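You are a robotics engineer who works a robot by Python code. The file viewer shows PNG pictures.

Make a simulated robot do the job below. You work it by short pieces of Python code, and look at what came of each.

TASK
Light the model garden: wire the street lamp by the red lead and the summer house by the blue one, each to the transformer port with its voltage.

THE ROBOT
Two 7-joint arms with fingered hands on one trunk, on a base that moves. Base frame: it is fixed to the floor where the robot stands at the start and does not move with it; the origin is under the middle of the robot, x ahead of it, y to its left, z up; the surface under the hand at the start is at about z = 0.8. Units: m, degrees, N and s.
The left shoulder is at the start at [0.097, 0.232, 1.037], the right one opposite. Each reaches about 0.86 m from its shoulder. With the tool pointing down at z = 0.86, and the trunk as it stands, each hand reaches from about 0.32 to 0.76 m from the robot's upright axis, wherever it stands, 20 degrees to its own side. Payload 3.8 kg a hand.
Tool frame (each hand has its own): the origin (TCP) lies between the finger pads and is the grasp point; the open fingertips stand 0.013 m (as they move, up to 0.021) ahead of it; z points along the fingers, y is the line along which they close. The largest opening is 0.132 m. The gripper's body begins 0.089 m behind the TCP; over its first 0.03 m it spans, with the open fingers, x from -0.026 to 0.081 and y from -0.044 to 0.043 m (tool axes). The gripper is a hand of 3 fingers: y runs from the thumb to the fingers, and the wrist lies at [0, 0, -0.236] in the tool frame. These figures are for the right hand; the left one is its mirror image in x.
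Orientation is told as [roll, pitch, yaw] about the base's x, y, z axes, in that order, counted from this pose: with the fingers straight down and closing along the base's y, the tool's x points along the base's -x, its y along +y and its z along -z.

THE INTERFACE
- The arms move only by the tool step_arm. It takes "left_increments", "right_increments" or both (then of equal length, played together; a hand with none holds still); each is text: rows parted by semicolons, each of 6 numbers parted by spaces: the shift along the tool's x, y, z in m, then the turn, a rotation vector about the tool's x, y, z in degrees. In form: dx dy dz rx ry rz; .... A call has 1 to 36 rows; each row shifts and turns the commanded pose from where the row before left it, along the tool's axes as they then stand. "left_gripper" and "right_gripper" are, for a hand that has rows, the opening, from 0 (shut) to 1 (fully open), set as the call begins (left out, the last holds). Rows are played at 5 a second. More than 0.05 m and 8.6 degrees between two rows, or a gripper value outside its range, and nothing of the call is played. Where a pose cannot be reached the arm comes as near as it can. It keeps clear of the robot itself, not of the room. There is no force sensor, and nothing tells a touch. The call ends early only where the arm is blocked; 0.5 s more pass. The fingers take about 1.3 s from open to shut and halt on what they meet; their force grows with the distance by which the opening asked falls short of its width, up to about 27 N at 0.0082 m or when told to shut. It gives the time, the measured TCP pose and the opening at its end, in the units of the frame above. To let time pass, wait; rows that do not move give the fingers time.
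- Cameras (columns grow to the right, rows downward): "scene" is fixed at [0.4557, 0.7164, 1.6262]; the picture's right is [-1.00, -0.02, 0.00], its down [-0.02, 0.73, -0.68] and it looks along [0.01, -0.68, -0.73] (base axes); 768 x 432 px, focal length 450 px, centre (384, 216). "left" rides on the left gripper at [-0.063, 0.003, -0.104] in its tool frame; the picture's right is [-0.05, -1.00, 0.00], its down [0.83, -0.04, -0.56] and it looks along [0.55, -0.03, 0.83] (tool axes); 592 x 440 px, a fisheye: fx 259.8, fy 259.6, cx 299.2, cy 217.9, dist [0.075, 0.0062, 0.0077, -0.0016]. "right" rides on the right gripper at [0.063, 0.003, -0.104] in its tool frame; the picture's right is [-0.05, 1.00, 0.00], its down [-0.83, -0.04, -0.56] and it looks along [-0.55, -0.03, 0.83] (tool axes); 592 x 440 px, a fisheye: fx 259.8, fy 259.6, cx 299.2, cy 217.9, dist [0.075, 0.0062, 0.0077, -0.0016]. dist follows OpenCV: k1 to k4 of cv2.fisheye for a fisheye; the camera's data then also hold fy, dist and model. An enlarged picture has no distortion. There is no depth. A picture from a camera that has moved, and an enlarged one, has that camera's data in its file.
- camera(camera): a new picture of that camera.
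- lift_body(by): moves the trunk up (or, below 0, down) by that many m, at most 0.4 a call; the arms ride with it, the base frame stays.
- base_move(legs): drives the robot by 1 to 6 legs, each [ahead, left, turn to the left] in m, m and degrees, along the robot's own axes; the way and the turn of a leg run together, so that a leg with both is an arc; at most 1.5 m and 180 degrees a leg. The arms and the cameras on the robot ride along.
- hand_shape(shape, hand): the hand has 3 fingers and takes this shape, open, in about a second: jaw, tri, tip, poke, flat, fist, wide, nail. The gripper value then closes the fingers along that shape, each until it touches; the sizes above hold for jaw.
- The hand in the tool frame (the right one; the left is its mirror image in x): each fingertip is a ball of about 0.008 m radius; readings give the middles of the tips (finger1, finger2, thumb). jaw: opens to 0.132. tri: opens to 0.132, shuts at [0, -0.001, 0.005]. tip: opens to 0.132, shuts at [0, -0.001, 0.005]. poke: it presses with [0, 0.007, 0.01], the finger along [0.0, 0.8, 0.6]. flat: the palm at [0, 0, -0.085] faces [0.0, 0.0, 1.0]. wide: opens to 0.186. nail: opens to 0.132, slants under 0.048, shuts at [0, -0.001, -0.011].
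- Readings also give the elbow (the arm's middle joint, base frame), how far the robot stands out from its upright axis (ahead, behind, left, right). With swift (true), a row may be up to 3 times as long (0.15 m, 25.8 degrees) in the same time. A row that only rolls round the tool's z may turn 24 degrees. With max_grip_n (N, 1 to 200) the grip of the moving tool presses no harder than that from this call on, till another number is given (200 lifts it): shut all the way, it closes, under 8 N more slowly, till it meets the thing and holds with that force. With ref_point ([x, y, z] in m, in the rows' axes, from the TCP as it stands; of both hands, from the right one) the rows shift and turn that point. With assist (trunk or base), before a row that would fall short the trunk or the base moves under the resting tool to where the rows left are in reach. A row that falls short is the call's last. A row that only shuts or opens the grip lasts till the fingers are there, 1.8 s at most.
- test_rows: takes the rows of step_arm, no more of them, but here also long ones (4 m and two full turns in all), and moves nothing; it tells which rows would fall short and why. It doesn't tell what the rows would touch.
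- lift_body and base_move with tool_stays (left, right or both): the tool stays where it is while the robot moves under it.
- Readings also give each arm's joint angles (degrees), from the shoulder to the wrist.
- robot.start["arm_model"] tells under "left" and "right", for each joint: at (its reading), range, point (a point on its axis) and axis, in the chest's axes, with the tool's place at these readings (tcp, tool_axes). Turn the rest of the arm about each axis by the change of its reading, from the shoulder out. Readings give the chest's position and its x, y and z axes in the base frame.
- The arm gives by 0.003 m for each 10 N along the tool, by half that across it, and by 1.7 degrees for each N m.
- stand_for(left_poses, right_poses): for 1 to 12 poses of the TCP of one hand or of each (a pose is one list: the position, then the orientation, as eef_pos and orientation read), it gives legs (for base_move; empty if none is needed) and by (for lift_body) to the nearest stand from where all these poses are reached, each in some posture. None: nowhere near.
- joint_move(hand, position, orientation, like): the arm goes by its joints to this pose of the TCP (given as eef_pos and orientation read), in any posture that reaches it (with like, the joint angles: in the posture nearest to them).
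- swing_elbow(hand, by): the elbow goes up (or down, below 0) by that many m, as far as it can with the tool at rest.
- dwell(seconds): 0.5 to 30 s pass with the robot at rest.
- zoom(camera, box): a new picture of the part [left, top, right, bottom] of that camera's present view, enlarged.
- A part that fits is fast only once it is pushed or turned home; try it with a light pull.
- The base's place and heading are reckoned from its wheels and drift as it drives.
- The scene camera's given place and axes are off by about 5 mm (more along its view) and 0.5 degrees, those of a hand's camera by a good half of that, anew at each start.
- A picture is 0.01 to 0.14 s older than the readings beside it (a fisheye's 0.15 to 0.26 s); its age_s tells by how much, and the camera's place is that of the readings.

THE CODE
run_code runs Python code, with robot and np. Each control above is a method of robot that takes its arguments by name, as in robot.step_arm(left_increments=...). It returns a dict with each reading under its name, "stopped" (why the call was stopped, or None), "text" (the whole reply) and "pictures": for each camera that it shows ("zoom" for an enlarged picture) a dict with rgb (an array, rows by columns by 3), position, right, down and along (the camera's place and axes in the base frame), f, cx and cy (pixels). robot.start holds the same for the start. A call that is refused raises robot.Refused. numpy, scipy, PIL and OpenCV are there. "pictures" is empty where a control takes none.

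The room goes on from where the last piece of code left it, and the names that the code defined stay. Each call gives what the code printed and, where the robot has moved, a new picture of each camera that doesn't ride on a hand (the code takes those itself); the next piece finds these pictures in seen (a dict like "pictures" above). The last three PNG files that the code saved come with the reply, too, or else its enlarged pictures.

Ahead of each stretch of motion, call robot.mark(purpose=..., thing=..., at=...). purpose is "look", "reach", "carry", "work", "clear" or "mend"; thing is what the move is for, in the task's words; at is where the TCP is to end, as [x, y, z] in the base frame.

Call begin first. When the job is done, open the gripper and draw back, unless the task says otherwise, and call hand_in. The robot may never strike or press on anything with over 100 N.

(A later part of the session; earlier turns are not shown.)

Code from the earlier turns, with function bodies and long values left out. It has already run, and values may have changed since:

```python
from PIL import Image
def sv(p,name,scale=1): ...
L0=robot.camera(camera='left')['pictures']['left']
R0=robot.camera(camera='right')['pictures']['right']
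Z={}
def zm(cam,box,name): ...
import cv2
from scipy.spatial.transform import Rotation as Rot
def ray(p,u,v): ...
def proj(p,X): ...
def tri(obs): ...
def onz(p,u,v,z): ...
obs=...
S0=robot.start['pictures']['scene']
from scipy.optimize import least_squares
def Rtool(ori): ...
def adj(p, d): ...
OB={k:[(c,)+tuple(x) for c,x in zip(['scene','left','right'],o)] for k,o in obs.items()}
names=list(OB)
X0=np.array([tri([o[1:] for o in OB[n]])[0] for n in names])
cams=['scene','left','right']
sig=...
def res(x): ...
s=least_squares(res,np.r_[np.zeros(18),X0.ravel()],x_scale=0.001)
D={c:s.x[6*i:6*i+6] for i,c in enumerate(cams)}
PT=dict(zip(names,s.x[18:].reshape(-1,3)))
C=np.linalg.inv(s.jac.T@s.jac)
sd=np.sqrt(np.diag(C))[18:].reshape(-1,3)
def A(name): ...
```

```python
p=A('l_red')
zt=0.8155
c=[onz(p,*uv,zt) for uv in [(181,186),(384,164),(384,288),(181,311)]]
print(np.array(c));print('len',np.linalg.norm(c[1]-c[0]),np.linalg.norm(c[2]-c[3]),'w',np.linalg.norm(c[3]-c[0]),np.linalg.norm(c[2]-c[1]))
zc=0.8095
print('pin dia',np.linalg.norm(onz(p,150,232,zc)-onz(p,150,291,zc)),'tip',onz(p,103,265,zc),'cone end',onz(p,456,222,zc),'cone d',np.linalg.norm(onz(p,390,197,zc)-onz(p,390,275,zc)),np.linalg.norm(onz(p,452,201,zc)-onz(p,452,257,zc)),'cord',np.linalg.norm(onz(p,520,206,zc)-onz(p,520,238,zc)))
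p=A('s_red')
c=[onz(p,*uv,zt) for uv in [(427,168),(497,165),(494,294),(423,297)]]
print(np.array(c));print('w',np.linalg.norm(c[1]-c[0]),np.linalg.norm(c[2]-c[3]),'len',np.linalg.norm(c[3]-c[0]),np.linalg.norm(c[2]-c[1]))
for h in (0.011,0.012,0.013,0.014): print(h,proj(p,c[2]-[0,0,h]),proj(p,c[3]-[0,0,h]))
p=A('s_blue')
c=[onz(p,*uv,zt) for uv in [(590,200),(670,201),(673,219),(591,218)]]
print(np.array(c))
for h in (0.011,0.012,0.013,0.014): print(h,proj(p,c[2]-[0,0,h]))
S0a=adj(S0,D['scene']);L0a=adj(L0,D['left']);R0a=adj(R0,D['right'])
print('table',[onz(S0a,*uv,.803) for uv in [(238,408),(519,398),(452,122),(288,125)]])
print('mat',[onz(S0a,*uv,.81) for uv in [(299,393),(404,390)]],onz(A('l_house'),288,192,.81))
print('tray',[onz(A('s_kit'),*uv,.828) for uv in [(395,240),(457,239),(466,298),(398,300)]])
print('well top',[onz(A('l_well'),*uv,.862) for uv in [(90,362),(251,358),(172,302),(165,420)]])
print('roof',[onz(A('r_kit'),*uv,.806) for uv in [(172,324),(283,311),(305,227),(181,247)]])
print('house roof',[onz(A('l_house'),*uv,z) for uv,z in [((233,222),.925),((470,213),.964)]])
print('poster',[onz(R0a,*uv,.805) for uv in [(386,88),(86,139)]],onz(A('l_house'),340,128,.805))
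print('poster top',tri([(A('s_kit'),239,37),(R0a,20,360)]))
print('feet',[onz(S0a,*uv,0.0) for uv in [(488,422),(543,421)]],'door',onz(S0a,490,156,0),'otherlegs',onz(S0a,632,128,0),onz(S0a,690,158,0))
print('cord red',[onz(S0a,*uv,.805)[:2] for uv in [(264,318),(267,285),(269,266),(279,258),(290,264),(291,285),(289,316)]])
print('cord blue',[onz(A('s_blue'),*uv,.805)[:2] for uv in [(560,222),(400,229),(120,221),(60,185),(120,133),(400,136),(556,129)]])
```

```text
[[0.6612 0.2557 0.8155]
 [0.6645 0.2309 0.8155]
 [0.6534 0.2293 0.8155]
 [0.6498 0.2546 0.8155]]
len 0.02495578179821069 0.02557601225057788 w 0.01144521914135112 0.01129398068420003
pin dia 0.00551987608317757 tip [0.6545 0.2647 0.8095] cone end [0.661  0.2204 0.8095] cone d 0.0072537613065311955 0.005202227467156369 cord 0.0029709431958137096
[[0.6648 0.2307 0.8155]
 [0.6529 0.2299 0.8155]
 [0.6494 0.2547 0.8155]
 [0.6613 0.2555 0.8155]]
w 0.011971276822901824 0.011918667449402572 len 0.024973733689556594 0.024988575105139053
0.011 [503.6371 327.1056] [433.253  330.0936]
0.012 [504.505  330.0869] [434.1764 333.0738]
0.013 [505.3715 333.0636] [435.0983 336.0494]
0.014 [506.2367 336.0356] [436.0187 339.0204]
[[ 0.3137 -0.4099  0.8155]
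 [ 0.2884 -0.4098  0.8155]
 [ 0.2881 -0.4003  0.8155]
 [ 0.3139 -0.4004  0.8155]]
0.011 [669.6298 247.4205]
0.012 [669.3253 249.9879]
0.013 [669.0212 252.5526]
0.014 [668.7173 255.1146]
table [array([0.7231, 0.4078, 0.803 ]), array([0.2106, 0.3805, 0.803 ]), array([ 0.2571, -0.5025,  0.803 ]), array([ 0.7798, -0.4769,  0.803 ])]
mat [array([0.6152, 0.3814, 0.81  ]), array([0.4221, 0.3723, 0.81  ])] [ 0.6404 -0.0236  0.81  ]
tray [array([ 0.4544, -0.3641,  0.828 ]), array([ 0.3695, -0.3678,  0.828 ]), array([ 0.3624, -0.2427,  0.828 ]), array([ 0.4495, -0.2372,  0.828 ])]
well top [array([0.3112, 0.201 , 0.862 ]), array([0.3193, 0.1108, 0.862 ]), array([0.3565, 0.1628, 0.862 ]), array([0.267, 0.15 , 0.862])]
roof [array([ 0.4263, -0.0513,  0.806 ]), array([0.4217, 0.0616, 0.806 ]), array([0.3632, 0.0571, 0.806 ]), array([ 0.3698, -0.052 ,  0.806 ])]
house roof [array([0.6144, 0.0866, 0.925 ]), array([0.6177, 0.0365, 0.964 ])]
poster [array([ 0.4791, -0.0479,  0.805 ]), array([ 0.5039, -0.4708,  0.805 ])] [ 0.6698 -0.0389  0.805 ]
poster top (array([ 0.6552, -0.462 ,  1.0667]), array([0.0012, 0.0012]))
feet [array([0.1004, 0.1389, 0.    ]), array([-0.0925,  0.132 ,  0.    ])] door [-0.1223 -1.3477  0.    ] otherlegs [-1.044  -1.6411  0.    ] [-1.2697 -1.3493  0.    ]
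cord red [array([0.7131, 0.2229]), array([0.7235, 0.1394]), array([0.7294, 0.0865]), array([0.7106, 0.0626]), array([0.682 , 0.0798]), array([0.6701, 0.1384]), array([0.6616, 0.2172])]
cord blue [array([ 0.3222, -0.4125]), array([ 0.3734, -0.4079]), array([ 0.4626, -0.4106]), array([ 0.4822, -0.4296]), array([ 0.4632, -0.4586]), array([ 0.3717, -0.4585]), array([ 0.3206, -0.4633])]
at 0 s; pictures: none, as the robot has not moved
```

```python
from scipy.spatial.transform import Slerp
from scipy.interpolate import CubicSpline, PchipInterpolator
AM=robot.start['arm_model']
ST=dict(robot.start)
def upd(r):
    for k,v in r.items():
        if k not in('pictures','text'): ST[k]=v
    return r
def mk(R,p):
    T=np.eye(4);T[:3,:3]=R;T[:3,3]=p;return T
def pose(h): return mk(Rtool(ST[h+'_orientation']),ST[h+'_eef_pos'])
def ori(T): return Rot.from_matrix(T[:3,:3]@np.diag([-1.,1,-1])).as_euler('xyz',degrees=True)
def chest(): 
    M=np.array(ST['chest axes'],float).T;U,_,Vt=np.linalg.svd(M);return mk(U@Vt,ST['chest position'])
def fk(h,q,Tc=None):
    m=AM[h];T=chest() if Tc is None else Tc.copy();pts=[];axs=[]
    for i in range(7):
        a=np.array(m['axis'][i]);a=a/np.linalg.norm(a);p=np.array(m['point'][i])
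        pts.append(T[:3,:3]@p+T[:3,3]);axs.append(T[:3,:3]@a)
        R=Rot.from_rotvec(a*np.radians(q[i]-m['at'][i])).as_matrix()
        T=T@mk(R,p-R@p)
    M=np.array(m['tool_axes']).T;U,_,Vt=np.linalg.svd(M)
    return T@mk(U@Vt,m['tcp']),np.array(pts),np.array(axs)
def ik(h,T,q0,Tc=None,it=60):
    q=np.array(q0,float);rg=np.array(AM[h]['range'])
    for _ in range(it):
        Tq,P,Ax=fk(h,q,Tc)
        e=np.r_[T[:3,3]-Tq[:3,3],0.3*Rot.from_matrix(T[:3,:3]@Tq[:3,:3].T).as_rotvec()]
        if np.linalg.norm(e)<1e-4:break
        J=np.r_[np.cross(Ax,Tq[:3,3]-P).T,0.3*Ax.T];w=np.ones(7)
        for _2 in range(3):
            Jw=J*w;dq=w*(Jw.T@np.linalg.solve(Jw@Jw.T+1e-4*np.eye(6),e))
            bad=((q>=rg[:,1])&(dq>0))|((q<=rg[:,0])&(dq<0))
            if not bad.any():break
            w[bad]=0
        dq=np.degrees(dq);dq*=min(1,15/(np.abs(dq).max()+1e-9))
        q=np.clip(q+dq,rg[:,0],rg[:,1])
    return q,np.linalg.norm(e),P
def rows_of(T0,Ts):
    out=[];T=T0
    for Tn in Ts:
        d=np.linalg.inv(T)@Tn;out.append(np.r_[d[:3,3],Rot.from_matrix(d[:3,:3]).as_rotvec(degrees=True)]);T=Tn
    return np.array(out)
def txt(rows): return '; '.join(' '.join('%.5f'%v for v in r) for r in rows)
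def path(Ts,vmax=0.035,wmax=7.0,n=None,ease=True):
    # smooth path through poses Ts (first = start)
    from scipy.spatial.transform import RotationSpline
    P=np.array([T[:3,3] for T in Ts]);R=Rot.from_matrix([T[:3,:3] for T in Ts])
    seg=[max(np.linalg.norm(P[i+1]-P[i])/vmax,np.degrees((R[i].inv()*R[i+1]).magnitude())/wmax,1e-3) for i in range(len(Ts)-1)]
    t=np.r_[0,np.cumsum(seg)]
    fp=PchipInterpolator(t,P) if len(Ts)>2 else (lambda s:P[0]+(P[1]-P[0])*s/t[-1])
    fr=Slerp(t,R)
    N=n or max(2,int(np.ceil(t[-1]*(1.2 if ease else 1)))+(1 if ease else 0))
    while True:
        u=np.arange(1,N+1)/N
        if ease:
            g=np.linspace(0,1,401);v=np.clip(np.minimum(g,1-g)/0.2,0.12,1);c=np.r_[0,np.cumsum((v[1:]+v[:-1])/2)];u=np.interp(u,g,c/c[-1])
        out=[mk(fr(min(s,t[-1])).as_matrix(),fp(s)) for s in u*t[-1]]
        r=rows_of(Ts[0],out)
        if n or (np.linalg.norm(r[:,:3],axis=1).max()<0.049 and np.linalg.norm(r[:,3:],axis=1).max()<8.5): return out
        N+=1
def unit(v): v=np.array(v,float);return v/np.linalg.norm(v)
# plug frame: x along the pin, z = 'away from the palm' (down at pick-up), origin at the shoulder centre
def plugframe(sh,p,z):
    x=unit(p);z=unit(np.array(z,float)-x*(np.array(z,float)@x));return mk(np.array([x,np.cross(z,x),z]).T,sh)
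def grasp_rel(h,a=10,psi=9,s_front=0.0095,h_rear=0.0085,yt=0.0144,zt=0.0078):
    # tool pose in the plug frame
    R=Rot.from_euler('z',psi,degrees=True).as_matrix()@Rot.from_euler('y',a,degrees=True).as_matrix()
    sx=1
    if h=='right':
        R=Rot.from_euler('z',-psi,degrees=True).as_matrix()@Rot.from_euler('y',a,degrees=True).as_matrix()@np.diag([-1.,-1,1]);sx=-1
    F=R@[0.012*sx,yt,zt];B=R@[-0.012*sx,yt,zt];Th=R@[0,-yt-0.001,zt-0.001]
    t=np.array([-s_front-F[0],-(F[1]+Th[1])/2,(0.006-h_rear)-B[2]])
    return mk(R,t),(F+t,Th+t,B+t)
for h in('left','right'): print(grasp_rel(h)[1])
def plug_from(pin,cone):
    p=unit(np.r_[(pin-cone)[:2],0]);m=(pin+cone)/2;return plugframe(m+p*(0.035-0.0206),p,[0,0,-1])
PR1=plug_from(PT['r1pin'],PT['r1cone']);PR2=plug_from(PT['r2pin'],PT['r2cone'])
G=grasp_rel('left')[0]
def socket_frame(S,az): return plugframe(S,[0,0,-1],[-np.cos(np.radians(az)),-np.sin(np.radians(az)),0])
for n,T in [('R1',PR1@G),('R2',PR2@G),('lamp',socket_frame(PT['lamp'],140)@G),('12V',socket_frame(PT['12V'],135)@G)]:
    q=np.array(ST['left_joint angles'])
    Ts=path([pose('left'),T])
    for Ti in Ts: q,e,P=ik('left',Ti,q)
    print(n,T[:3,3],ori(T),q.round(),round(e,4),'elbow',P[3],'wrist',P[5])
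    print(robot.test_rows(left_increments=txt(rows_of(pose('left'),Ts)))['text'])
```

```text
(array([-0.0095,  0.0157, -0.0067]), array([-0.0167, -0.0157, -0.0056]), array([-0.0328,  0.012 , -0.0025]))
(array([-0.0095, -0.0157, -0.0067]), array([-0.0167,  0.0157, -0.0056]), array([-0.0328, -0.012 , -0.0025]))
R1 [0.6581 0.2351 0.8217] [  0.      10.     -90.8587] [ 118.   52.  -80.   62.  -92.   94. -145.] 0.0 elbow [0.4005 0.3469 1.0581] wrist [0.6574 0.1939 1.0544]
every row is in reach
left fingertips at the last pose, as now bent (base frame): [[0.732, 0.223, 0.815], [0.732, 0.246, 0.819], [0.583, 0.236, 0.818]]
R2 [0.7074 0.2418 0.8217] [  0.      10.     -91.5772] [ 120.   40.  -81.   35.  -93.   93. -161.] 0.0 elbow [0.418  0.2806 1.0508] wrist [0.7062 0.2007 1.0545]
every row is in reach
left fingertips at the last pose, as now bent (base frame): [[0.782, 0.229, 0.815], [0.782, 0.253, 0.819], [0.633, 0.244, 0.818]]
lamp [0.4774 0.3318 0.8604] [ 42.3679 -76.5771 -81.5789] [ 161.  147. -147.  126.  -39.   21. -172.] 0.0234 elbow [0.0052 0.5343 0.9726] wrist [0.2946 0.4726 0.9293]
left hand would fall short: row 15, 16 (row 15: joint 3, 7 at its end (1 is at the shoulder); short by 0.003 m and 1.0 degrees; another posture of the arm reaches the last pose; with assist the robot looks for a place from which the rows are in reach)
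left fingertips at the last pose, as now bent (base frame): [[0.529, 0.381, 0.883], [0.528, 0.387, 0.86], [0.433, 0.272, 0.849]]
12V [0.4665 0.1579 0.8605] [ 42.3679 -76.5771 -86.5789] [  17.   75.   -6.  142. -164.   16.  -51.] 0.0 elbow [0.1062 0.5477 0.9097] wrist [0.2973 0.3179 0.901 ]
left hand would fall short: row 11, 14, 15, 16 (row 11: joint 4 at its end (1 is at the shoulder); short by 0.013 m and 5.0 degrees; another posture of the arm reaches the last pose; with assist the robot looks for a place from which the rows are in reach)
left fingertips at the last pose, as now bent (base frame): [[0.523, 0.203, 0.884], [0.522, 0.208, 0.86], [0.418, 0.102, 0.849]]
at 0 s; pictures: scene
```

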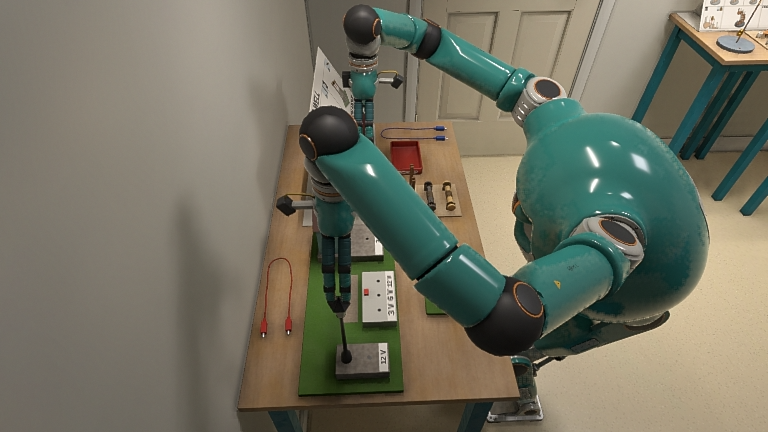

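```python
TZ=0.8035
def sbox(P,c,hs,yaw=0):
    q=(P-np.array(c))@Rot.from_euler('z',yaw,degrees=True).as_matrix();d=np.abs(q)-hs
    return np.linalg.norm(np.maximum(d,0),axis=-1)+np.minimum(d.max(-1),0)
def scyl(P,c,r,z0,z1):
    d=np.stack([np.hypot(P[...,0]-c[0],P[...,1]-c[1])-r,np.abs(P[...,2]-(z0+z1)/2)-(z1-z0)/2],-1)
    return np.linalg.norm(np.maximum(d,0),axis=-1)+np.minimum(d.max(-1),0)
def sposter(P):
    q=(P-np.array([0.4915,-0.259,0.805]))@Rot.from_euler('z',3.3,degrees=True).as_matrix()
    n=unit([-0.262,0,0.152]);d=np.stack([q@n,np.abs(q[...,1])-0.215,q[...,2]-0.262,q[...,0]-0.19],-1)
    return np.linalg.norm(np.maximum(d,0),axis=-1)+np.minimum(d.max(-1),0)
OBS={'table':lambda P:sbox(P,[0.493,-0.048,TZ-0.03],[0.26,0.443,0.03],3.1),
'mat':lambda P:sbox(P,[0.531,0.174,TZ+0.003],[0.097,0.203,0.0035],3.3),
'trafo':lambda P:sbox(P,[0.4735,0.1856,0.825],[0.036,0.064,0.015],3.3),
'button':lambda P:sbox(P,[0.4998,0.1809,0.843],[0.005,0.006,0.004],3.3),
'lampbase':lambda P:sbox(P,[0.502,0.325,0.825],[0.05,0.031,0.015],3.3),
'post':lambda P:np.minimum(scyl(P,[0.5301,0.3272],0.005,0.84,1.045),scyl(P,[0.5301,0.3272],0.011,0.84,0.865)),
'lantern':lambda P:scyl(P,[0.5301,0.3272],0.026,0.985,1.03),
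'housebase':lambda P:sbox(P,[0.545,0.032,0.825],[0.076,0.05,0.015],3.3),
'house':lambda P:sbox(P,[0.581,0.034,0.902],[0.037,0.051,0.062],3.3),
'well':lambda P:np.minimum(scyl(P,[0.314,0.156],0.046,0.8,0.863),sbox(P,[0.314,0.156,0.808],[0.06,0.06,0.005],3.3)),
'roof':lambda P:sbox(P,[0.396,0.003,0.82],[0.03,0.057,0.017],3.3),
'posts':lambda P:sbox(P,[0.396,-0.131,0.855],[0.008,0.033,0.052],3.3),
'winch':lambda P:sbox(P,[0.315,-0.13,0.82],[0.045,0.05,0.02],3.3),
'tray':lambda P:sbox(P,[0.409,-0.303,0.815],[0.045,0.064,0.013],3.3),
'poster':sposter}
def hand_spheres(h,op=0.012):
    sx=-1 if h=='left' else 1;S=[];yt=op/2+0.008
    for x,sg in((0.012,1),(-0.012,1),(0,-1)):
        pts=np.array([[yt,0.007],[yt+0.016,-0.014],[max(0.04,yt+0.016),-0.045],[0.031,-0.09]])
        for i in range(3):
            for t in np.linspace(0,1,4): 
                y,z=pts[i]*(1-t)+pts[i+1]*t;S.append([x,sg*y,z,0.008+0.0012*(i+t)])
    for y in(-0.018,0,0.018):
        for z in(-0.105,-0.13): S.append([0,y,z,0.029])
    for z in np.linspace(-0.15,-0.236,5): S.append([0,0,z,0.037])
    S+=[[sx*0.063,0.003,-0.112,0.022],[sx*0.045,0,-0.125,0.015]]
    return np.array(S)
def body(h,T,P,op=0.012):
    S=hand_spheres(h,op);W=np.c_[S[:,:3]@T[:3,:3].T+T[:3,3],S[:,3]]
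    t=np.linspace(0,1,9)[:,None]
    Aa=np.r_[np.c_[P[1]*(1-t)+P[3]*t,0.058+0*t],np.c_[P[3]*(1-t)+P[5]*t,0.055-0.017*t]]
    return W[:36],W[36:],Aa
def clear(W,skip=()):
    d={k:float((f(W[:,:3])-W[:,3]).min()) for k,f in OBS.items() if k not in skip};k=min(d,key=d.get);return k,round(d[k],3)
def chest_at(bx,by,hd=0,T=None):
    return mk(Rot.from_euler('z',hd,degrees=True).as_matrix(),[bx,by,0])@CH0
CH0=chest()
def grasp_rel(h,a=10,psi=9,roll=4,s_front=0.0095,h_rear=0.009,yt=0.0128,zt=0.007):
    sx=1 if h=='left' else -1
    E=lambda ax,d:Rot.from_euler(ax,d,degrees=True).as_matrix()
    R=E('x',-sx*roll)@E('z',sx*psi)@E('y',a)@(np.eye(3) if sx>0 else np.diag([-1.,-1,1]))
    F=R@[0.012*sx,yt,zt];B=R@[-0.012*sx,yt,zt];Th=R@[0,-yt-0.001,zt-0.001]
    t=np.array([-s_front-F[0],-(F[1]+Th[1])/2,(0.006-h_rear)-B[2]])
    return mk(R,t),(F+t,Th+t,B+t)
print(grasp_rel('left')[1],grasp_rel('right')[1])
GL=grasp_rel('left')[0];GR=grasp_rel('right')[0]
PB1=plug_from(PT['b1pin'],PT['b1cone']);PB2=plug_from(PT['b2pin'],PT['b2cone'])
def up(T,d): return mk(T[:3,:3],T[:3,3]+np.array(d if np.ndim(d) else [0,0,d]))
def sim(h,Ts,q,Tc,op=0.012,show=False):
    worst={};emax=0
    for T in Ts:
        q,e,P=ik(h,T,q,Tc);emax=max(emax,e)
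        for n,W in zip(('fing','hand','arm'),body(h,T,P,op)):
            c=clear(W,('table','mat','trafo','lampbase','housebase') if n=='fing' else ())
            if n not in worst or c[1]<worst[n][1]: worst[n]=c
        if show: print(T[:3,3],q.round(),round(e,4),P[3])
    return q,P,round(emax,4),worst
for bx,by in[(0,0),(0,-0.1),(0,-0.18),(0.02,-0.25),(-0.04,-0.12)]:
    print('stance',bx,by);Tc=chest_at(bx,by);q=np.array(ST['left_joint angles']);T=up(pose('left'),[bx,by,0])
    SL=socket_frame(PT['lamp'],135)@GL;S12=socket_frame(PT['12V'],130)@GL
    via=up(socket_frame([0.46,0.24,0.92],140)@GL,0)
    for n,W in[('R1',[up(PR1@GL,0.1),PR1@GL]),('lamp',[up(PR1@GL,0.08),via,up(SL,0.04),SL]),('R2',[up(SL,0.05),via,up(PR2@GL,0.1),PR2@GL]),('12V',[up(PR2@GL,0.08),up(S12,0.06),S12])]:
        q,P,e,w=sim('left',path([T]+W),q,Tc);T=W[-1];print('  ',n,q.round(),e,P[3],w)
```

```text
(array([-0.0095,  0.014 , -0.0074]), array([-0.0172, -0.014 , -0.0044]), array([-0.0328,  0.0106, -0.003 ])) (array([-0.0095, -0.014 , -0.0074]), array([-0.0172,  0.014 , -0.0044]), array([-0.0328, -0.0106, -0.003 ]))
stance 0 0
   R1 [ 119.   55.  -82.   69.  -93.   91. -140.] 0.0 [0.3945 0.3603 1.0644] {'fing': ('lantern', 0.027), 'hand': ('house', 0.053), 'arm': ('lantern', -0.009)}
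   lamp [ 162.  147. -147.  125.  -39.   23. -172.] 0.0242 [0.0071 0.5344 0.9709] {'fing': ('lantern', -0.006), 'hand': ('lantern', -0.013), 'arm': ('lantern', -0.006)}
   R2 [ -64.  147.  101.   70.  -97.   81. -140.] 0.1488 [0.3185 0.4206 1.0979] {'fing': ('lantern', -0.017), 'hand': ('lantern', -0.019), 'arm': ('post', -0.004)}
   12V [  18.   76.   -7.  141. -164.   14.  -50.] 0.1479 [0.1097 0.5495 0.9163] {'fing': ('button', 0.006), 'hand': ('lantern', -0.002), 'arm': ('post', -0.0)}
stance 0 -0.1
   R1 [ 117.   65.  -84.   68.  -92.   88. -151.] 0.0001 [0.3671 0.3105 1.0681] {'fing': ('lantern', 0.086), 'hand': ('house', 0.053), 'arm': ('lantern', 0.016)}
   lamp [ 168.  147. -143.  106.  -37.   42. -172.] 0.0413 [0.0217 0.4356 0.9619] {'fing': ('lantern', -0.006), 'hand': ('lantern', -0.013), 'arm': ('lantern', 0.018)}
   R2 [ 120.   54.  -89.   45.  -88.   85. -164.] 0.0391 [0.3965 0.2555 1.0643] {'fing': ('lantern', -0.017), 'hand': ('lantern', -0.019), 'arm': ('lantern', 0.027)}
   12V [ 157.  141. -147.  135.  -38.   14. -172.] 0.0372 [0.0216 0.4442 1.0029] {'fing': ('button', 0.006), 'hand': ('lantern', -0.002), 'arm': ('lantern', 0.029)}
stance 0 -0.18
   R1 [ 116.   70.  -85.   63.  -90.   85. -162.] 0.0001 [0.3493 0.2549 1.0691] {'fing': ('house', 0.085), 'hand': ('house', 0.053), 'arm': ('lantern', 0.043)}
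   lamp [ 170.  147. -138.   92.  -37.   55. -172.] 0.053 [0.0263 0.3564 0.9612] {'fing': ('lantern', -0.006), 'hand': ('lantern', -0.013), 'arm': ('lantern', 0.044)}
   R2 [ 117.   60.  -86.   42.  -90.   84. -172.] 0.0504 [0.3828 0.206  1.0581] {'fing': ('lantern', -0.017), 'hand': ('lantern', -0.019), 'arm': ('post', 0.054)}
   12V [ 165.  147. -147.  121.  -39.   31. -172.] 0.0296 [0.0146 0.3548 0.965 ] {'fing': ('button', 0.006), 'hand': ('lantern', -0.002), 'arm': ('post', 0.035)}
stance 0.02 -0.25
   R1 [ 113.   77.  -84.   62.  -89.   83. -170.] 0.0053 [0.3433 0.2136 1.0696] {'fing': ('poster', 0.072), 'hand': ('house', 0.053), 'arm': ('lantern', 0.061)}
   lamp [ 170.  147. -133.   81.  -37.   66. -172.] 0.0688 [0.046  0.287  0.9638] {'fing': ('lantern', -0.006), 'hand': ('lantern', -0.013), 'arm': ('post', 0.059)}
   R2 [ 118.   70.  -94.   50.  -86.   79. -172.] 0.0661 [0.3682 0.1886 1.0541] {'fing': ('lantern', -0.017), 'hand': ('lantern', -0.019), 'arm': ('post', 0.054)}
   12V [ 164.  147. -140.  110.  -36.   45. -172.] 0.0516 [0.0319 0.2856 0.9708] {'fing': ('button', 0.006), 'hand': ('lantern', -0.002), 'arm': ('post', 0.035)}
stance -0.04 -0.12
   R1 [ 118.   57.  -84.   49.  -91.   87. -162.] 0.0001 [0.3487 0.254  1.0601] {'fing': ('lantern', 0.085), 'hand': ('house', 0.053), 'arm': ('lantern', 0.042)}
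   lamp [ 170.  147. -144.  104.  -38.   40. -172.] 0.042 [-0.0136  0.4156  0.9584] {'fing': ('lantern', -0.006), 'hand': ('lantern', -0.013), 'arm': ('lantern', 0.043)}
   R2 [ 119.   48.  -87.   30.  -90.   84. -172.] 0.0397 [0.3688 0.2034 1.0514] {'fing': ('lantern', -0.017), 'hand': ('lantern', -0.019), 'arm': ('post', 0.054)}
   12V [ 170.  147. -147.  122.  -40.   33. -172.] 0.0651 [-0.0137  0.4151  0.9568] {'fing': ('button', 0.006), 'hand': ('lantern', -0.002), 'arm': ('post', 0.035)}
at 0 s; pictures: none, as the robot has not moved
```

```python
import time
def rodr(a,t):
    K=np.array([[0,-a[2],a[1]],[a[2],0,-a[0]],[-a[1],a[0],0]]);return np.eye(3)+np.sin(t)*K+(1-np.cos(t))*K@K
MOD={}
for h in AM:
    m=AM[h];M=np.array(m['tool_axes']).T;U,_,Vt=np.linalg.svd(M)
    MOD[h]=(np.array([unit(a) for a in m['axis']]),np.array(m['point']),np.array(m['at']),mk(U@Vt,m['tcp']),np.array(m['range']))
def fk(h,q,Tc=None):
    ax,pt,at,T0,_=MOD[h];T=chest() if Tc is None else Tc;R=T[:3,:3].copy();t=T[:3,3].copy();P=np.zeros((7,3));Ax=np.zeros((7,3))
    for i in range(7):
        P[i]=R@pt[i]+t;Ax[i]=R@ax[i];Ri=rodr(ax[i],np.radians(q[i]-at[i]));t=t+R@(pt[i]-Ri@pt[i]);R=R@Ri
    return mk(R,t)@T0,P,Ax
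rng=np.random.default_rng(0)
def sols(h,T,Tc,n=120):
    rg=MOD[h][4];out=[]
    for _ in range(n):
        q,e,P=ik(h,T,rg[:,0]+rng.random(7)*(rg[:,1]-rg[:,0]),Tc,40)
        if e<2e-4: out.append((q,P))
    return out
def listsols(h,T,Tc,n=120):
    S=sols(h,T,Tc,n);seen=set()
    for q,P in sorted(S,key=lambda s:(s[0][5]>0,s[1][3,2])):
        key=(q[5]>0,round(P[3,2]/0.035),q[1]>100,round(q[6]/120))
        if key in seen: continue
        seen.add(key);b=body(h,T,P);c=clear(b[2])
        if c[1]>-0.0: print('   ',q.round(),P[3].round(3),c)
t0=time.time()
for bx,by in[(0,-0.1)]:
    Tc=chest_at(bx,by)
    for n,T in[('R1',PR1@GL),('R2',PR2@GL),('lamp165',socket_frame(PT['lamp'],165)@GL),('lamp140',socket_frame(PT['lamp'],140)@GL),('12V130',socket_frame(PT['12V'],130)@GL)]:
        print(bx,by,n,T[:3,2],clear(body('left',T,np.zeros((7,3)))[1]));listsols('left',T,Tc,80)
print(time.time()-t0)
```

```text
rn', 0.049)
    [108.   2.  68.  68. 114. 103. 141.] [0.4   0.047 0.951] ('house', 0.01)
    [115.   0.  81.  68. 103.  96. 139.] [0.4   0.029 0.982] ('house', 0.016)
    [  97.   57.  -42.   68. -118.  106. -156.] [0.372 0.302 0.984] ('lantern', 0.011)
    [ 102.   61.  -55.   68. -109.  100. -153.] [0.37 0.31 1.01] ('lantern', 0.008)
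    [131.   1. 109.  68.  80.  79. 138.] [0.399 0.016 1.056] ('house', 0.048)
    [ 115.   65.  -80.   68.  -94.   89. -151.] [0.367 0.311 1.061] ('lantern', 0.014)
    [138.   5. 124.  68.  67.  70. 141.] [0.397 0.024 1.095] ('house', 0.068)
    [142.   9. 133.  68.  58.  65. 144.] [0.395 0.035 1.12 ] ('house', 0.08)
    [ 139.   60. -127.   68.  -65.   69. -155.] [0.369 0.272 1.145] ('lantern', 0.054)
    [147.  15. 147.  68.  42.  58. 151.] [0.392 0.06  1.152] ('house', 0.093)
0 -0.1 R2 [ 0.0728  0.1824 -0.9805] ('table', 0.09)
    [ 106.   16.   49.   45.  -45. -104.  -23.] [0.415 0.12  0.965] ('house', 0.029)
    [ 105.   48.  -42.   45.   55. -101.   11.] [0.4   0.248 1.   ] ('lantern', 0.025)
    [ 126.   12.  106.   45. -100.  -82.  -30.] [0.417 0.077 1.046] ('house', 0.047)
    [121.  54. -92.  45.  95. -84.  16.] [0.396 0.254 1.069] ('lantern', 0.029)
    [ 132.   51. -123.   45.  119.  -74.   13.] [0.398 0.233 1.105] ('lantern', 0.052)
    [103.  20.  36.  44. 149. 107. 161.] [0.413 0.14  0.955] ('house', 0.038)
    [110.  14.  61.  45. 124. 100. 153.] [0.416 0.105 0.976] ('house', 0.025)
    [ 102.   44.  -29.   44. -138.  105. -172.] [0.402 0.237 0.983] ('lantern', 0.032)
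    [122.  11.  96.  45.  90.  86. 149.] [0.417 0.078 1.029] ('house', 0.038)
    [ 111.   52.  -65.   45. -107.   94. -165.] [0.397 0.258 1.03 ] ('lantern', 0.02)
    [ 114.   53.  -74.   45.  -99.   91. -164.] [0.397 0.258 1.044] ('lantern', 0.022)
    [ 123.   54.  -98.   45.  -81.   83. -164.] [0.396 0.252 1.075] ('lantern', 0.032)
    [134.  17. 132.  45.  55.  72. 154.] [0.414 0.088 1.088] ('house', 0.074)
    [ 136.   47. -139.   45.  -46.   69. -171.] [0.399 0.215 1.121] ('lantern', 0.064)
0 -0.1 lamp165 [ 0.9719 -0.1612 -0.1715] ('table', 0.043)
    [ 11.  27.  45. 133.  66. -49.  61.] [0.    0.305 0.743] ('table', 0.021)
    [ -5.  46.  36. 132.  59. -26.  81.] [-0.044  0.387  0.835] ('table', 0.047)
    [-13.  56.  34. 131.  42. -16. 104.] [-0.047  0.418  0.89 ] ('table', 0.056)
    [-23.  68.  33. 131. -19. -12. 171.] [-0.035  0.446  0.961] ('table', 0.06)
    [ 146.  147. -147.  131.  -64.  -13. -145.] [-0.025  0.43   1.007] ('table', 0.06)
    [ 137.  140. -143.  132.  -71.  -21. -134.] [-0.004  0.44   1.046] ('table', 0.06)
    [ -59.   91.   48.  129.  -65.  -35. -129.] [0.038 0.457 1.094] ('table', 0.06)
    [ -64.   92.   51.  129.  -66.  -37. -127.] [0.046 0.456 1.103] ('table', 0.06)
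    [ 106.  128. -123.  133.  -73.  -39. -123.] [0.053 0.443 1.115] ('table', 0.06)
    [ 140.   48.  145.  132.  -48. -115.  -85.] [0.38  0.25  1.143] ('table', 0.06)
    [  73.  125.  -96.  134.  -70.  -48. -118.] [0.091 0.436 1.146] ('table', 0.06)
    [  18.  130.  -50.  133.  -65.  -64. -110.] [0.159 0.404 1.184] ('table', 0.06)
    [ 163.   75.  146.  130.  -64.  -86. -103.] [0.265 0.357 1.199] ('table', 0.06)
    [   7.   31.   42.  132. -114.   44. -116.] [-0.014  0.324  0.76 ] ('table', 0.027)
    [ -12.   55.   34.  131. -136.   16.  -79.] [-0.048  0.416  0.885] ('table', 0.055)
    [ -15.   58.   33.  131. -147.   14.  -66.] [-0.046  0.425  0.905] ('table', 0.058)
    [ -17.   60.   33.  131. -156.   12.  -56.] [-0.045  0.43   0.917] ('table', 0.059)
    [-23.  68.  33. 131. 163.  12. -10.] [-0.035  0.445  0.96 ] ('table', 0.06)
    [-26.  70.  33. 131. 149.  13.   4.] [-0.03   0.45   0.976] ('table', 0.06)
    [-30.  75.  34. 130. 135.  17.  21.] [-0.02   0.455  1.001] ('table', 0.06)
    [ 139.  141. -144.  132.  109.   20.   45.] [-0.008  0.439  1.04 ] ('table', 0.06)
    [-43.  84.  38. 130. 120.  27.  42.] [0.009 0.46  1.056] ('table', 0.06)
    [-50.  88.  42. 129. 117.  31.  47.] [0.023 0.459 1.076] ('table', 0.06)
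    [ 124.  133. -136.  133.  107.   31.   53.] [0.024 0.444 1.084] ('table', 0.06)
    [  89.  126. -109.  134.  108.   44.   60.] [0.074 0.44  1.133] ('table', 0.06)
    [  79.  125. -101.  134.  109.   47.   61.] [0.085 0.437 1.142] ('table', 0.06)
    [140.  48. 145. 132. 132. 115.  96.] [0.381 0.249 1.142] ('table', 0.06)
    [ 28. 128. -57. 133. 114.  61.  68.] [0.144 0.413 1.178] ('table', 0.06)
    [160.  72. 147. 131. 118.  90.  78.] [0.282 0.345 1.197] ('table', 0.06)
0 -0.1 lamp140 [ 0.8127 -0.5569 -0.1715] ('table', 0.043)
    [ 19.  35.  51. 111. 100. -71.  32.] [0.057 0.338 0.755] ('table', 0.003)
    [-18.  71.  34. 109. 164. -30. -12.] [-0.007  0.453  0.96 ] ('table', 0.087)
    [ -30.   82.   35.  109. -164.  -30.  -40.] [0.013 0.462 1.023] ('table', 0.087)
    [ -33.   84.   36.  108. -158.  -31.  -45.] [0.018 0.463 1.035] ('table', 0.087)
    [ 141.  135. -143.  110. -159.  -35.  -47.] [0.026 0.448 1.049] ('table', 0.087)
    [ 131.  130. -138.  111. -147.  -38.  -56.] [0.042 0.449 1.074] ('table', 0.087)
    [ 117.  126. -129.  111. -136.  -42.  -65.] [0.062 0.449 1.099] ('table', 0.087)
    [ 138.   56.  142.  110.  -75. -115.  -84.] [0.362 0.291 1.134] ('table', 0.087)
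    [  72.  122.  -93.  112. -119.  -51.  -75.] [0.103 0.439 1.137] ('table', 0.087)
    [ 140.   58.  142.  110.  -76. -112.  -85.] [0.355 0.299 1.142] ('table', 0.087)
    [  42.  123.  -69.  112. -112.  -57.  -78.] [0.128 0.43  1.153] ('table', 0.087)
    [-23. 147. -34. 109. -85. -92. -83.] [0.269 0.34  1.173] ('table', 0.087)
    [  18.   36.   50.  111.  -79.   69. -148.] [0.05  0.344 0.761] ('table', 0.008)
    [   8.   45.   44.  111.  -68.   55. -153.] [0.014 0.383 0.805] ('table', 0.04)
    [  -8.   62.   36.  110.  -41.   36. -172.] [-0.012  0.435  0.902] ('table', 0.081)
    [-16.  70.  34. 109. -21.  31. 172.] [-0.009  0.45   0.95 ] ('table', 0.087)
    [-36.  86.  37. 108.  27.  32. 131.] [0.024 0.463 1.045] ('table', 0.087)
    [-54.  93.  45. 107.  45.  38. 117.] [0.052 0.459 1.087] ('table', 0.087)
    [ 119.  127. -131.  111.   42.   41.  116.] [0.059 0.449 1.096] ('table', 0.087)
    [ 112.  125. -126.  111.   46.   43.  114.] [0.067 0.448 1.104] ('table', 0.087)
    [ 10. 128. -45. 111.  78.  67.  98.] [0.17  0.408 1.171] ('table', 0.087)
    [  2. 131. -41. 110.  81.  71.  98.] [0.187 0.398 1.176] ('table', 0.087)
0 -0.1 12V130 [ 0.7036 -0.6895 -0.1715] ('well', 0.018)
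    [ 12.  41.  28. 131.  94. -48.  43.] [0.032 0.363 0.779] ('table', 0.009)
    [  7.  52.  24. 131. 100. -36.  41.] [0.024 0.402 0.826] ('table', 0.026)
    [  1.  64.  20. 130. 112. -22.  33.] [0.026 0.437 0.886] ('table', 0.048)
    [ -10.   84.   18.  130. -164.  -10.  -44.] [0.055 0.465 0.989] ('table', 0.06)
    [ -21.   95.   21.  129. -119.  -18.  -85.] [0.082 0.465 1.045] ('table', 0.06)
    [ 138.  120. -147.  132. -118.  -26.  -91.] [0.102 0.453 1.08 ] ('table', 0.06)
    [ 104.  116. -115.  133. -109.  -31.  -97.] [0.122 0.449 1.103] ('table', 0.06)
    [ -11.  142.  -18.  130.  -86.  -67. -101.] [0.239 0.353 1.192] ('table', 0.06)
    [   9.   47.   25.  131.  -83.   41. -138.] [0.026 0.387 0.806] ('table', 0.019)
    [   3.   60.   21.  131.  -73.   27. -143.] [0.024 0.427 0.866] ('table', 0.041)
    [  -3.   72.   19.  130.  -51.   15. -161.] [0.034 0.452 0.927] ('table', 0.06)
    [  -5.   75.   18.  130.  -39.   12. -172.] [0.039 0.457 0.943] ('table', 0.06)
    [ -7.  78.  18. 130. -22.  10. 172.] [0.044 0.461 0.96 ] ('table', 0.06)
    [-10.  84.  18. 130.  16.  10. 135.] [0.055 0.465 0.99 ] ('table', 0.06)
    [-27.  98.  25. 129.  67.  22.  89.] [0.093 0.462 1.063] ('table', 0.06)
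    [-31. 100.  28. 128.  69.  24.  88.] [0.098 0.46  1.07 ] ('table', 0.06)
    [ 138.  120. -146.  132.   63.   26.   88.] [0.103 0.453 1.081] ('table', 0.06)
    [  97.  116. -108.  133.   72.   32.   82.] [0.124 0.448 1.105] ('table', 0.06)
    [ -6. 135. -18. 130.  91.  60.  79.] [0.215 0.378 1.182] ('table', 0.06)
4.249601602554321
at 0 s; pictures: none, as the robot has not moved
```

```python
by=-0.12;Tc=chest_at(0,by)
def jpath(h,qs,Tc,n=12):
    qs=np.array(qs,float);t=np.r_[0,np.cumsum(np.abs(np.diff(qs,axis=0)).max(1))]
    f=PchipInterpolator(t,qs) if len(qs)>2 else (lambda s:qs[0]+(qs[1]-qs[0])*s/t[-1])
    return [f(s) for s in np.linspace(0,t[-1],n+1)[1:]]
def showj(h,Q,Tc,op=0.012):
    for q in Q:
        T,P,_=fk(h,q,Tc);b=body(h,T,P,op);print(T[:3,3].round(3),T[:3,2].round(2),q.round(),P[3].round(2),[clear(w) for w in b])
qa,e,P=ik('left',up(PR1@GL,0.09),[130,62,-110,68,-75,80,-153],Tc);print(qa,e,P[3])
SL=socket_frame(PT['lamp'],148)@GL
qb,e,P=ik('left',up(SL,[-0.015,-0.04,0.06]),[110,126,-125,111,-115,-42,-85],Tc);print(qb,e,P[3])
Q=jpath('left',[qa,qb],Tc,10);showj('left',Q,Tc)
sh=[0,-by,0]
Ts=[up(up(PR1@GL,0.1),sh),up(PR1@GL,sh),up(up(PR1@GL,0.09),sh)]+[up(fk('left',q,Tc)[0],sh) for q in Q]+[up(up(SL,0.03),sh),up(SL,sh)]
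r=robot.test_rows(left_increments=txt(rows_of(pose('left'),Ts)));print(r['text']);print(r.keys())
```

```text
[ 138.2542   65.6653 -108.3168   63.0947  -74.7937   86.3832 -158.4373] 5.110657621832374e-06 [0.3541 0.2752 1.1486]
[ 105.2557  137.3888 -110.9665  128.0991 -123.4994  -28.6659  -70.9583] 1.938294364120762e-06 [0.0071 0.4085 1.1295]
[0.669 0.276 0.879] [ 0.2   0.17 -0.96] [ 135.   73. -109.   70.  -80.   75. -150.] [0.33 0.31 1.14] [('table', 0.057), ('lantern', 0.067), ('post', 0.05)]
[0.673 0.312 0.853] [ 0.33  0.15 -0.93] [ 132.   80. -109.   76.  -85.   63. -141.] [0.31 0.34 1.12] [('table', 0.03), ('lantern', 0.028), ('post', 0.009)]
[0.669 0.34  0.835] [ 0.45  0.12 -0.88] [ 128.   87. -109.   83.  -89.   52. -132.] [0.28 0.37 1.11] [('table', 0.011), ('lantern', -0.02), ('post', -0.032)]
[0.658 0.359 0.824] [ 0.57  0.07 -0.82] [ 125.   94. -109.   89.  -94.   40. -123.] [0.24 0.39 1.11] [('table', -0.0), ('lantern', -0.047), ('lantern', -0.048)]
[0.64  0.369 0.821] [ 0.67  0.01 -0.74] [ 122.  102. -110.   96.  -99.   29. -115.] [0.21 0.41 1.1 ] [('mat', -0.005), ('lantern', -0.011), ('lantern', -0.002)]
[0.616 0.37  0.827] [ 0.76 -0.06 -0.65] [ 118.  109. -110.  102. -104.   17. -106.] [0.17 0.42 1.1 ] [('lampbase', -0.005), ('post', -0.001), ('lantern', 0.046)]
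[0.585 0.362 0.84 ] [ 0.83 -0.15 -0.55] [ 115.  116. -110.  109. -109.    6.  -97.] [0.13 0.43 1.1 ] [('lampbase', -0.011), ('post', -0.008), ('lantern', 0.093)]
[0.549 0.345 0.86 ] [ 0.87 -0.24 -0.43] [ 112.  123. -110.  115. -114.   -6.  -88.] [0.08 0.43 1.11] [('post', -0.017), ('lantern', 0.022), ('table', 0.121)]
[0.508 0.32  0.888] [ 0.89 -0.34 -0.3 ] [ 109.  130. -111.  122. -119.  -17.  -80.] [0.04 0.42 1.12] [('post', -0.005), ('lampbase', 0.058), ('table', 0.119)]
[0.462 0.29  0.921] [ 0.88 -0.44 -0.17] [ 105.  137. -111.  128. -123.  -29.  -71.] [0.01 0.41 1.13] [('post', 0.049), ('lampbase', 0.096), ('table', 0.12)]
every row is in reach
left fingertips at the last pose, as now bent (base frame): [[0.517, 0.509, 0.883], [0.515, 0.514, 0.86], [0.446, 0.382, 0.849]]
dict_keys(['stopped', 'text', 'every row is in reach', 'left fingertips at the last pose, as now bent (base frame)', 'pictures'])
at 0 s; pictures: scene
```

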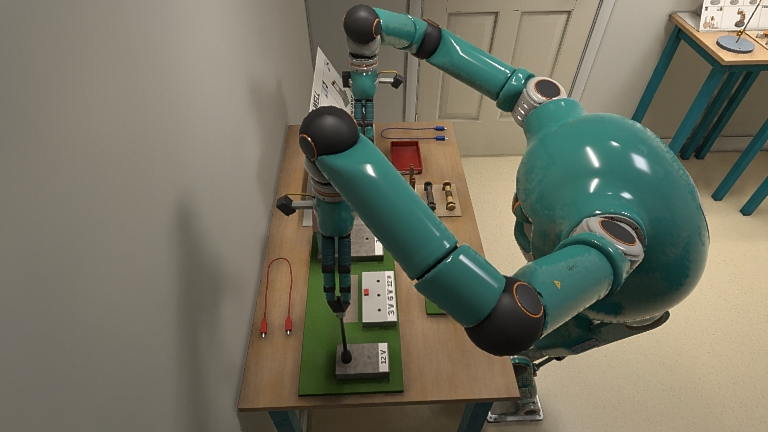

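```python
for by in(-0.12,-0.2,-0.3):
    sh=[0,-by,0];print('=== by',by)
    for h,PB,Gh in(('left',PB1,GL),('right',PB2,GR)):
        T0=pose(h);T1=up(up(PB@Gh,0.15),sh)
        if h=='right':
            Tm=mk(Rtool([0,0,-90]),(T0[:3,3]+T1[:3,3])/2)
            for yw in(-90,90):
                Tm=mk(Rtool([0,0,yw]),(T0[:3,3]+T1[:3,3])/2)
                r=robot.test_rows(right_increments=txt(rows_of(T0,[Tm,T1,up(PB@Gh,sh)])));print(h,yw,r['text'].split('\n')[0])
        else:
            r=robot.test_rows(left_increments=txt(rows_of(T0,[T1,up(PB@Gh,sh)])),right_increments=txt(rows_of(pose('right'),[up(pose('right'),[0,-0.3,0.05])]*2)));print(h,r['text'].split('\n')[0])
by=-0.12;Tc=chest_at(0,by)
print(ori(PB1@GL),ori(PB2@GR))
for h,n,T in[('left','B1',PB1@GL),('right','B2',PB2@GR),('right','house',socket_frame(PT['house'],185)@GR)]:
    print(n,clear(body(h,T,np.zeros((7,3)))[1]));listsols(h,T,Tc,60)
```

```text
=== by -0.12
left every row is in reach
right -90 every row is in reach
right 90 right hand would fall short: row 2, 3 (row 2: joint 6, 7 at its end (1 is at the shoulder); short by 0.058 m and 41.0 degrees; another posture of the arm reaches the last pose; with assist the robot looks for a place from which the rows are in reach)
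=== by -0.2
left every row is in reach
right -90 every row is in reach
right 90 right hand would fall short: row 2, 3 (row 2: joint 6, 7 at its end (1 is at the shoulder); short by 0.029 m and 24.0 degrees; another posture of the arm reaches the last pose; with assist the robot looks for a place from which the rows are in reach)
=== by -0.3
left every row is in reach
right -90 every row is in reach
right 90 right hand would fall short: row 3 (row 3: joint 6, 7 at its end (1 is at the shoulder); short by 0.029 m and 0.0 degrees; another posture of the arm reaches the last pose; with assist the robot looks for a place from which the rows are in reach)
[ 4.0194 10.6012 -9.2866] [   4.0194  -10.6012 -172.3561]
B1 ('tray', 0.08)
    [ 122.  -23.  -46.   43.   68. -111.  168.] [ 0.293 -0.142  0.995] ('posts', 0.071)
    [ 125.  -21.  -52.   43.   76. -108.  169.] [ 0.299 -0.139  1.005] ('posts', 0.075)
    [139. -15. -80.  44. 112. -92. 168.] [ 0.305 -0.135  1.065] ('posts', 0.121)
    [144. -15. -89.  44. 123. -88. 165.] [ 0.299 -0.137  1.084] ('posts', 0.14)
    [ 151.  -15. -102.   43.  140.  -83.  161.] [ 0.284 -0.143  1.106] ('posts', 0.162)
    [ 123.  -22.  -49.   43. -108.  109.  -12.] [ 0.296 -0.14   1.   ] ('posts', 0.073)
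    [131. -17. -66.  43. -86. 100. -11.] [ 0.307 -0.135  1.034] ('posts', 0.093)
    [ 155.  -16. -108.   43.  -32.   81.  -22.] [ 0.275 -0.147  1.116] ('posts', 0.172)
B2 ('table', 0.09)
    [  41.   84.    5.  138.  101. -114.  144.] [ 0.179 -0.668  0.974] ('table', 0.165)
    [  39.   94.    2.  138.  103. -104.  142.] [ 0.17  -0.673  1.026] ('table', 0.194)
    [ 39.  99.  -1. 138. 104. -99. 141.] [ 0.166 -0.672  1.05 ] ('tray', 0.196)
    [-66. 111.  96. 134. 103. -88. 137.] [ 0.158 -0.658  1.112] ('tray', 0.196)
    [ 168.    2.  141.  140. -118.  -47.    4.] [ 0.308 -0.198  1.233] ('tray', 0.196)
    [ 170.    5.  143.  140. -121.  -44.    6.] [ 0.303 -0.21   1.247] ('tray', 0.196)
    [ 23. 147.  -8. 137. 127. -53. 119.] [ 0.168 -0.543  1.265] ('tray', 0.196)
    [ 41.  84.   5. 138. -79. 115. -35.] [ 0.179 -0.667  0.971] ('table', 0.163)
    [ 40.  89.   3. 138. -78. 109. -37.] [ 0.173 -0.672  1.002] ('table', 0.182)
    [ 60. 109. -27. 139. -73.  89. -42.] [ 0.161 -0.662  1.106] ('tray', 0.196)
house ('roof', 0.01)
    [ 129.    4. -102.  101.   25. -115. -152.] [ 0.384 -0.202  1.04 ] ('posts', 0.044)
    [ 139.    2. -109.  101.   37. -109. -142.] [ 0.366 -0.178  1.085] ('well', 0.059)
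    [ 146.   -1. -113.  101.   44. -104. -136.] [ 0.347 -0.161  1.112] ('well', 0.058)
    [ 169.  -15. -128.  100.   66.  -80. -119.] [ 0.243 -0.094  1.172] ('well', 0.059)
    [ 130.    4. -102.  101. -154.  115.   28.] [ 0.384 -0.201  1.042] ('posts', 0.046)
    [ 138.    2. -108.  101. -145.  110.   37.] [ 0.369 -0.181  1.08 ] ('well', 0.058)
    [ 144.   -0. -113.  101. -137.  105.   43.] [ 0.351 -0.164  1.108] ('well', 0.058)
at 0 s; pictures: scene
```

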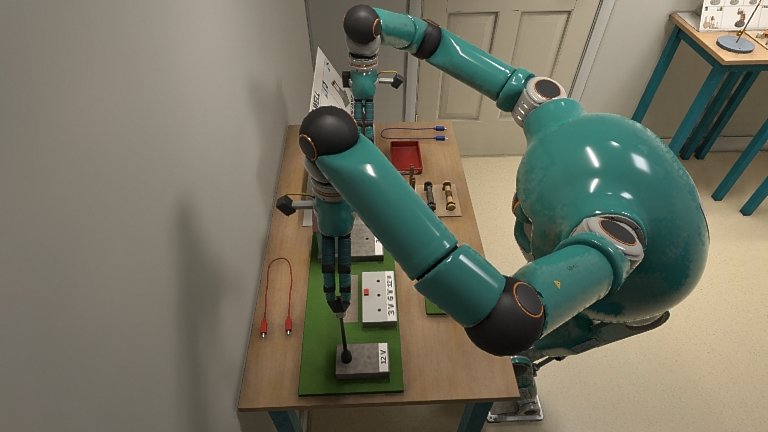

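```python
def brief(r=None):
    if r is not None and r.get('stopped'): print('STOPPED',r['stopped'])
    for k in('time_s','left_eef_pos','left_orientation','left_width','left_fingertips','left_joint angles','left_elbow','right_eef_pos','right_orientation','right_width','right_joint angles','right_elbow','robot x, y, heading','chest position'): print(k,ST[k])
robot.mark(purpose='reach',thing='red lead',at=[0.527,0.148,1.065])
r=upd(robot.base_move(legs=[[0,-0.12,0]]));print(r['text'])
```

```text
time_s: 1.8
left_eef_pos: [0.5272, 0.1474, 1.0649]
left_orientation: [0.0, -0.1, 0.0]
left_width: 0.132
left_shape: jaw
left_fingertips: [[-0.0124, 0.0742, 0.005], [0.0119, 0.0744, 0.0044], [0.0004, -0.0752, 0.0047]]
left_joint angles: [138.9, 74.6, -72.0, 82.3, -70.0, 115.2, -45.9]
left_elbow: [0.3141, 0.3092, 1.1657]
right_eef_pos: [0.5102, -0.273, 1.0213]
right_orientation: [-0.1, 0.0, 0.1]
right_width: 0.1319
right_shape: jaw
right_fingertips: [[0.0121, 0.0742, 0.0054], [-0.0112, 0.0746, 0.0053], [0.0003, -0.0747, 0.0044]]
right_joint angles: [127.4, 61.2, -56.6, 91.1, 106.0, -115.1, -25.4]
right_elbow: [0.3722, -0.502, 1.1254]
trunk travel left (down, up): [-0.325, 0.157]
robot x, y, heading: [0.004, -0.1228, -0.0]
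stands out: [0.615, 0.283, 0.5, 0.455]
chest position: [0.0502, -0.1219, 1.0251]
chest axes: [[0.8578, 0.0004, -0.5141], [-0.0008, 1.0, -0.0007], [0.5141, 0.001, 0.8578]]
at 2 s; pictures: scene
```

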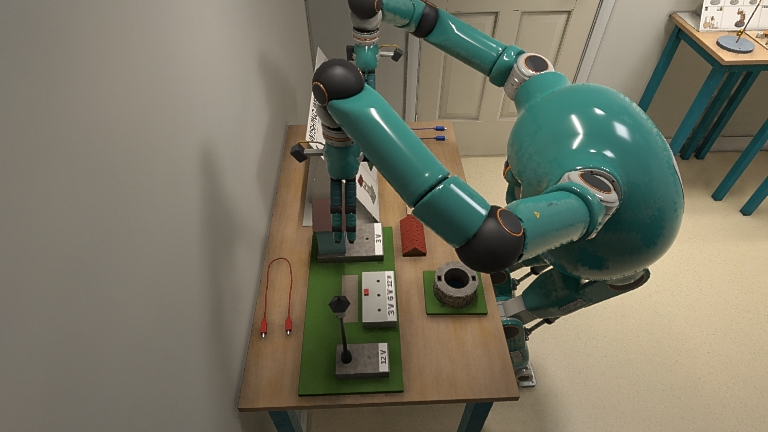

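```python
LAST={}
def cam(c):
    LAST[c]=robot.camera(camera=c)['pictures'][c];return LAST[c]
def zoom_at(c,X,half=20,name=None):
    p=LAST[c];u,v=proj(adj(p,D[c]),X);H,W=p['rgb'].shape[:2]
    hw=half*(16/9 if c=='scene' else 1)
    box=[int(max(0,round(u-hw))),int(max(0,round(v-half))),int(min(W,round(u+hw))),int(min(H,round(v+half)))]
    if box[2]-box[0]<8 or box[3]-box[1]<8: return None
    z=robot.zoom(camera=c,box=box)['pictures']['zoom'];z['cam']=c
    if name: Z[name]=z;sv(z,name+'.png')
    return z
def find_hole(z,c,X,rad=0.003):
    p=adj(z,D[c]);u,v=proj(p,X);s=p['f']/((np.array(X)-p['position'])@p['along'])*rad
    g=cv2.GaussianBlur(z['rgb'].astype(np.float32).mean(2),(0,0),max(1,s/12))
    yy,xx=np.mgrid[:g.shape[0],:g.shape[1]];win=np.hypot(xx-u,yy-v)<3.2*s
    if win.sum()<20: return None
    bg=np.median(g[win]);lo=np.percentile(g[win],2);m=((g<(bg+lo)/2)&win).astype(np.uint8)
    n,lab,stt,cen=cv2.connectedComponentsWithStats(m)
    if n<2: return None
    i=1+np.argmax(stt[1:,4]);return cen[i],stt[i,4]/(np.pi*s*s),cen[i]-[u,v],s
def sheet(items,name,cell=296,cols=5):
    rows=(len(items)+cols-1)//cols;im=np.zeros((rows*cell,cols*cell,3),np.uint8)
    for i,(z,pt) in enumerate(items):
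        a=np.ascontiguousarray(z['rgb'].astype(np.uint8)).copy()
        if pt is not None: cv2.drawMarker(a,(int(round(pt[0])),int(round(pt[1]))),(0,255,0),cv2.MARKER_CROSS,30,2)
        k=cell/max(a.shape[:2]);a=cv2.resize(a,None,fx=k,fy=k,interpolation=cv2.INTER_AREA);im[(i//cols)*cell:(i//cols)*cell+a.shape[0],(i%cols)*cell:(i%cols)*cell+a.shape[1]]=a[:cell,:cell]
    Image.fromarray(im).save(name)
OB2=[]  # (name,cam,stance,pic,u,v,sigma_px)
for n in OB:
    for c,p,u,v in OB[n]: OB2.append((n,c,0,p,u,v,(1.5 if n[0] in 'rb' else 0.8)))
def holes(c,names,stance,half=14):
    it=[];out=[]
    for n in names:
        z=zoom_at(c,PT[n],half)
        if z is None: continue
        f=find_hole(z,c,PT[n]);print(c,n,f);it.append((z,None if f is None else f[0]))
        if f is not None: out.append((n,c,stance,z,f[0][0],f[0][1],max(0.8,z['f']*0.0005)))
    return it,out
cam('left');cam('scene');cam('right')
i1,o1=holes('left',['3V','6V','12V','lamp','house'],1)
i2,o2=holes('scene',['3V','6V','12V','lamp','house'],0,8)
i3,o3=holes('right',['3V','6V','12V','lamp','house'],1,8)
sheet(i1+i2+i3,'h.png')
sv(LAST['left'],'l.png',1.5)
```

```text
left 3V (array([299.8723, 293.2422]), np.float64(1.1877836834115154), array([ 1.3501, -3.6478]), np.float64(19.651168363103174))
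left 6V (array([294.873 , 295.7235]), np.float64(1.212671447893889), array([ 0.3289, -3.2927]), np.float64(19.65655439393099))
left 12V (array([293.1418, 292.1648]), np.float64(1.219494780194318), array([-0.5103, -3.3618]), np.float64(19.66131766324417))
left lamp (array([310.9483, 301.1775]), np.float64(1.096444750802789), array([ 5.5328, -1.679 ]), np.float64(20.382220902866834))
left house (array([282.3029, 294.3692]), np.float64(1.0950526615436538), array([-6.2339, -3.8801]), np.float64(20.409419685508347))
scene 3V (array([381.1943, 216.9765]), np.float64(1.093452571103959), array([-0.5712,  0.4558]), np.float64(23.610733418885026))
scene 6V (array([380.0627, 218.714 ]), np.float64(1.065982532050491), array([0.2587, 0.1391]), np.float64(22.983382035100234))
scene 12V (array([387.3221, 216.6638]), np.float64(1.0350481382964591), array([ 0.5696, -0.3063]), np.float64(22.389200810635362))
scene lamp (array([447.6083, 205.1499]), np.float64(0.44369642310832974), array([ 64.5455, -17.7681]), np.float64(25.606793410307482))
scene house (array([386.4377, 211.9381]), np.float64(0.8480767160049492), array([ 0.9836, -0.3658]), np.float64(20.60339535518499))
right 12V (array([354.6484, 299.3519]), np.float64(1.4594508338092191), array([6.8826, 5.7119]), np.float64(27.37517516287308))
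right house (array([302.1442, 299.5472]), np.float64(1.227292268030186), array([12.7059,  4.0793]), np.float64(25.305306945764425))
at 2 s; pictures: h.png, l.png
```

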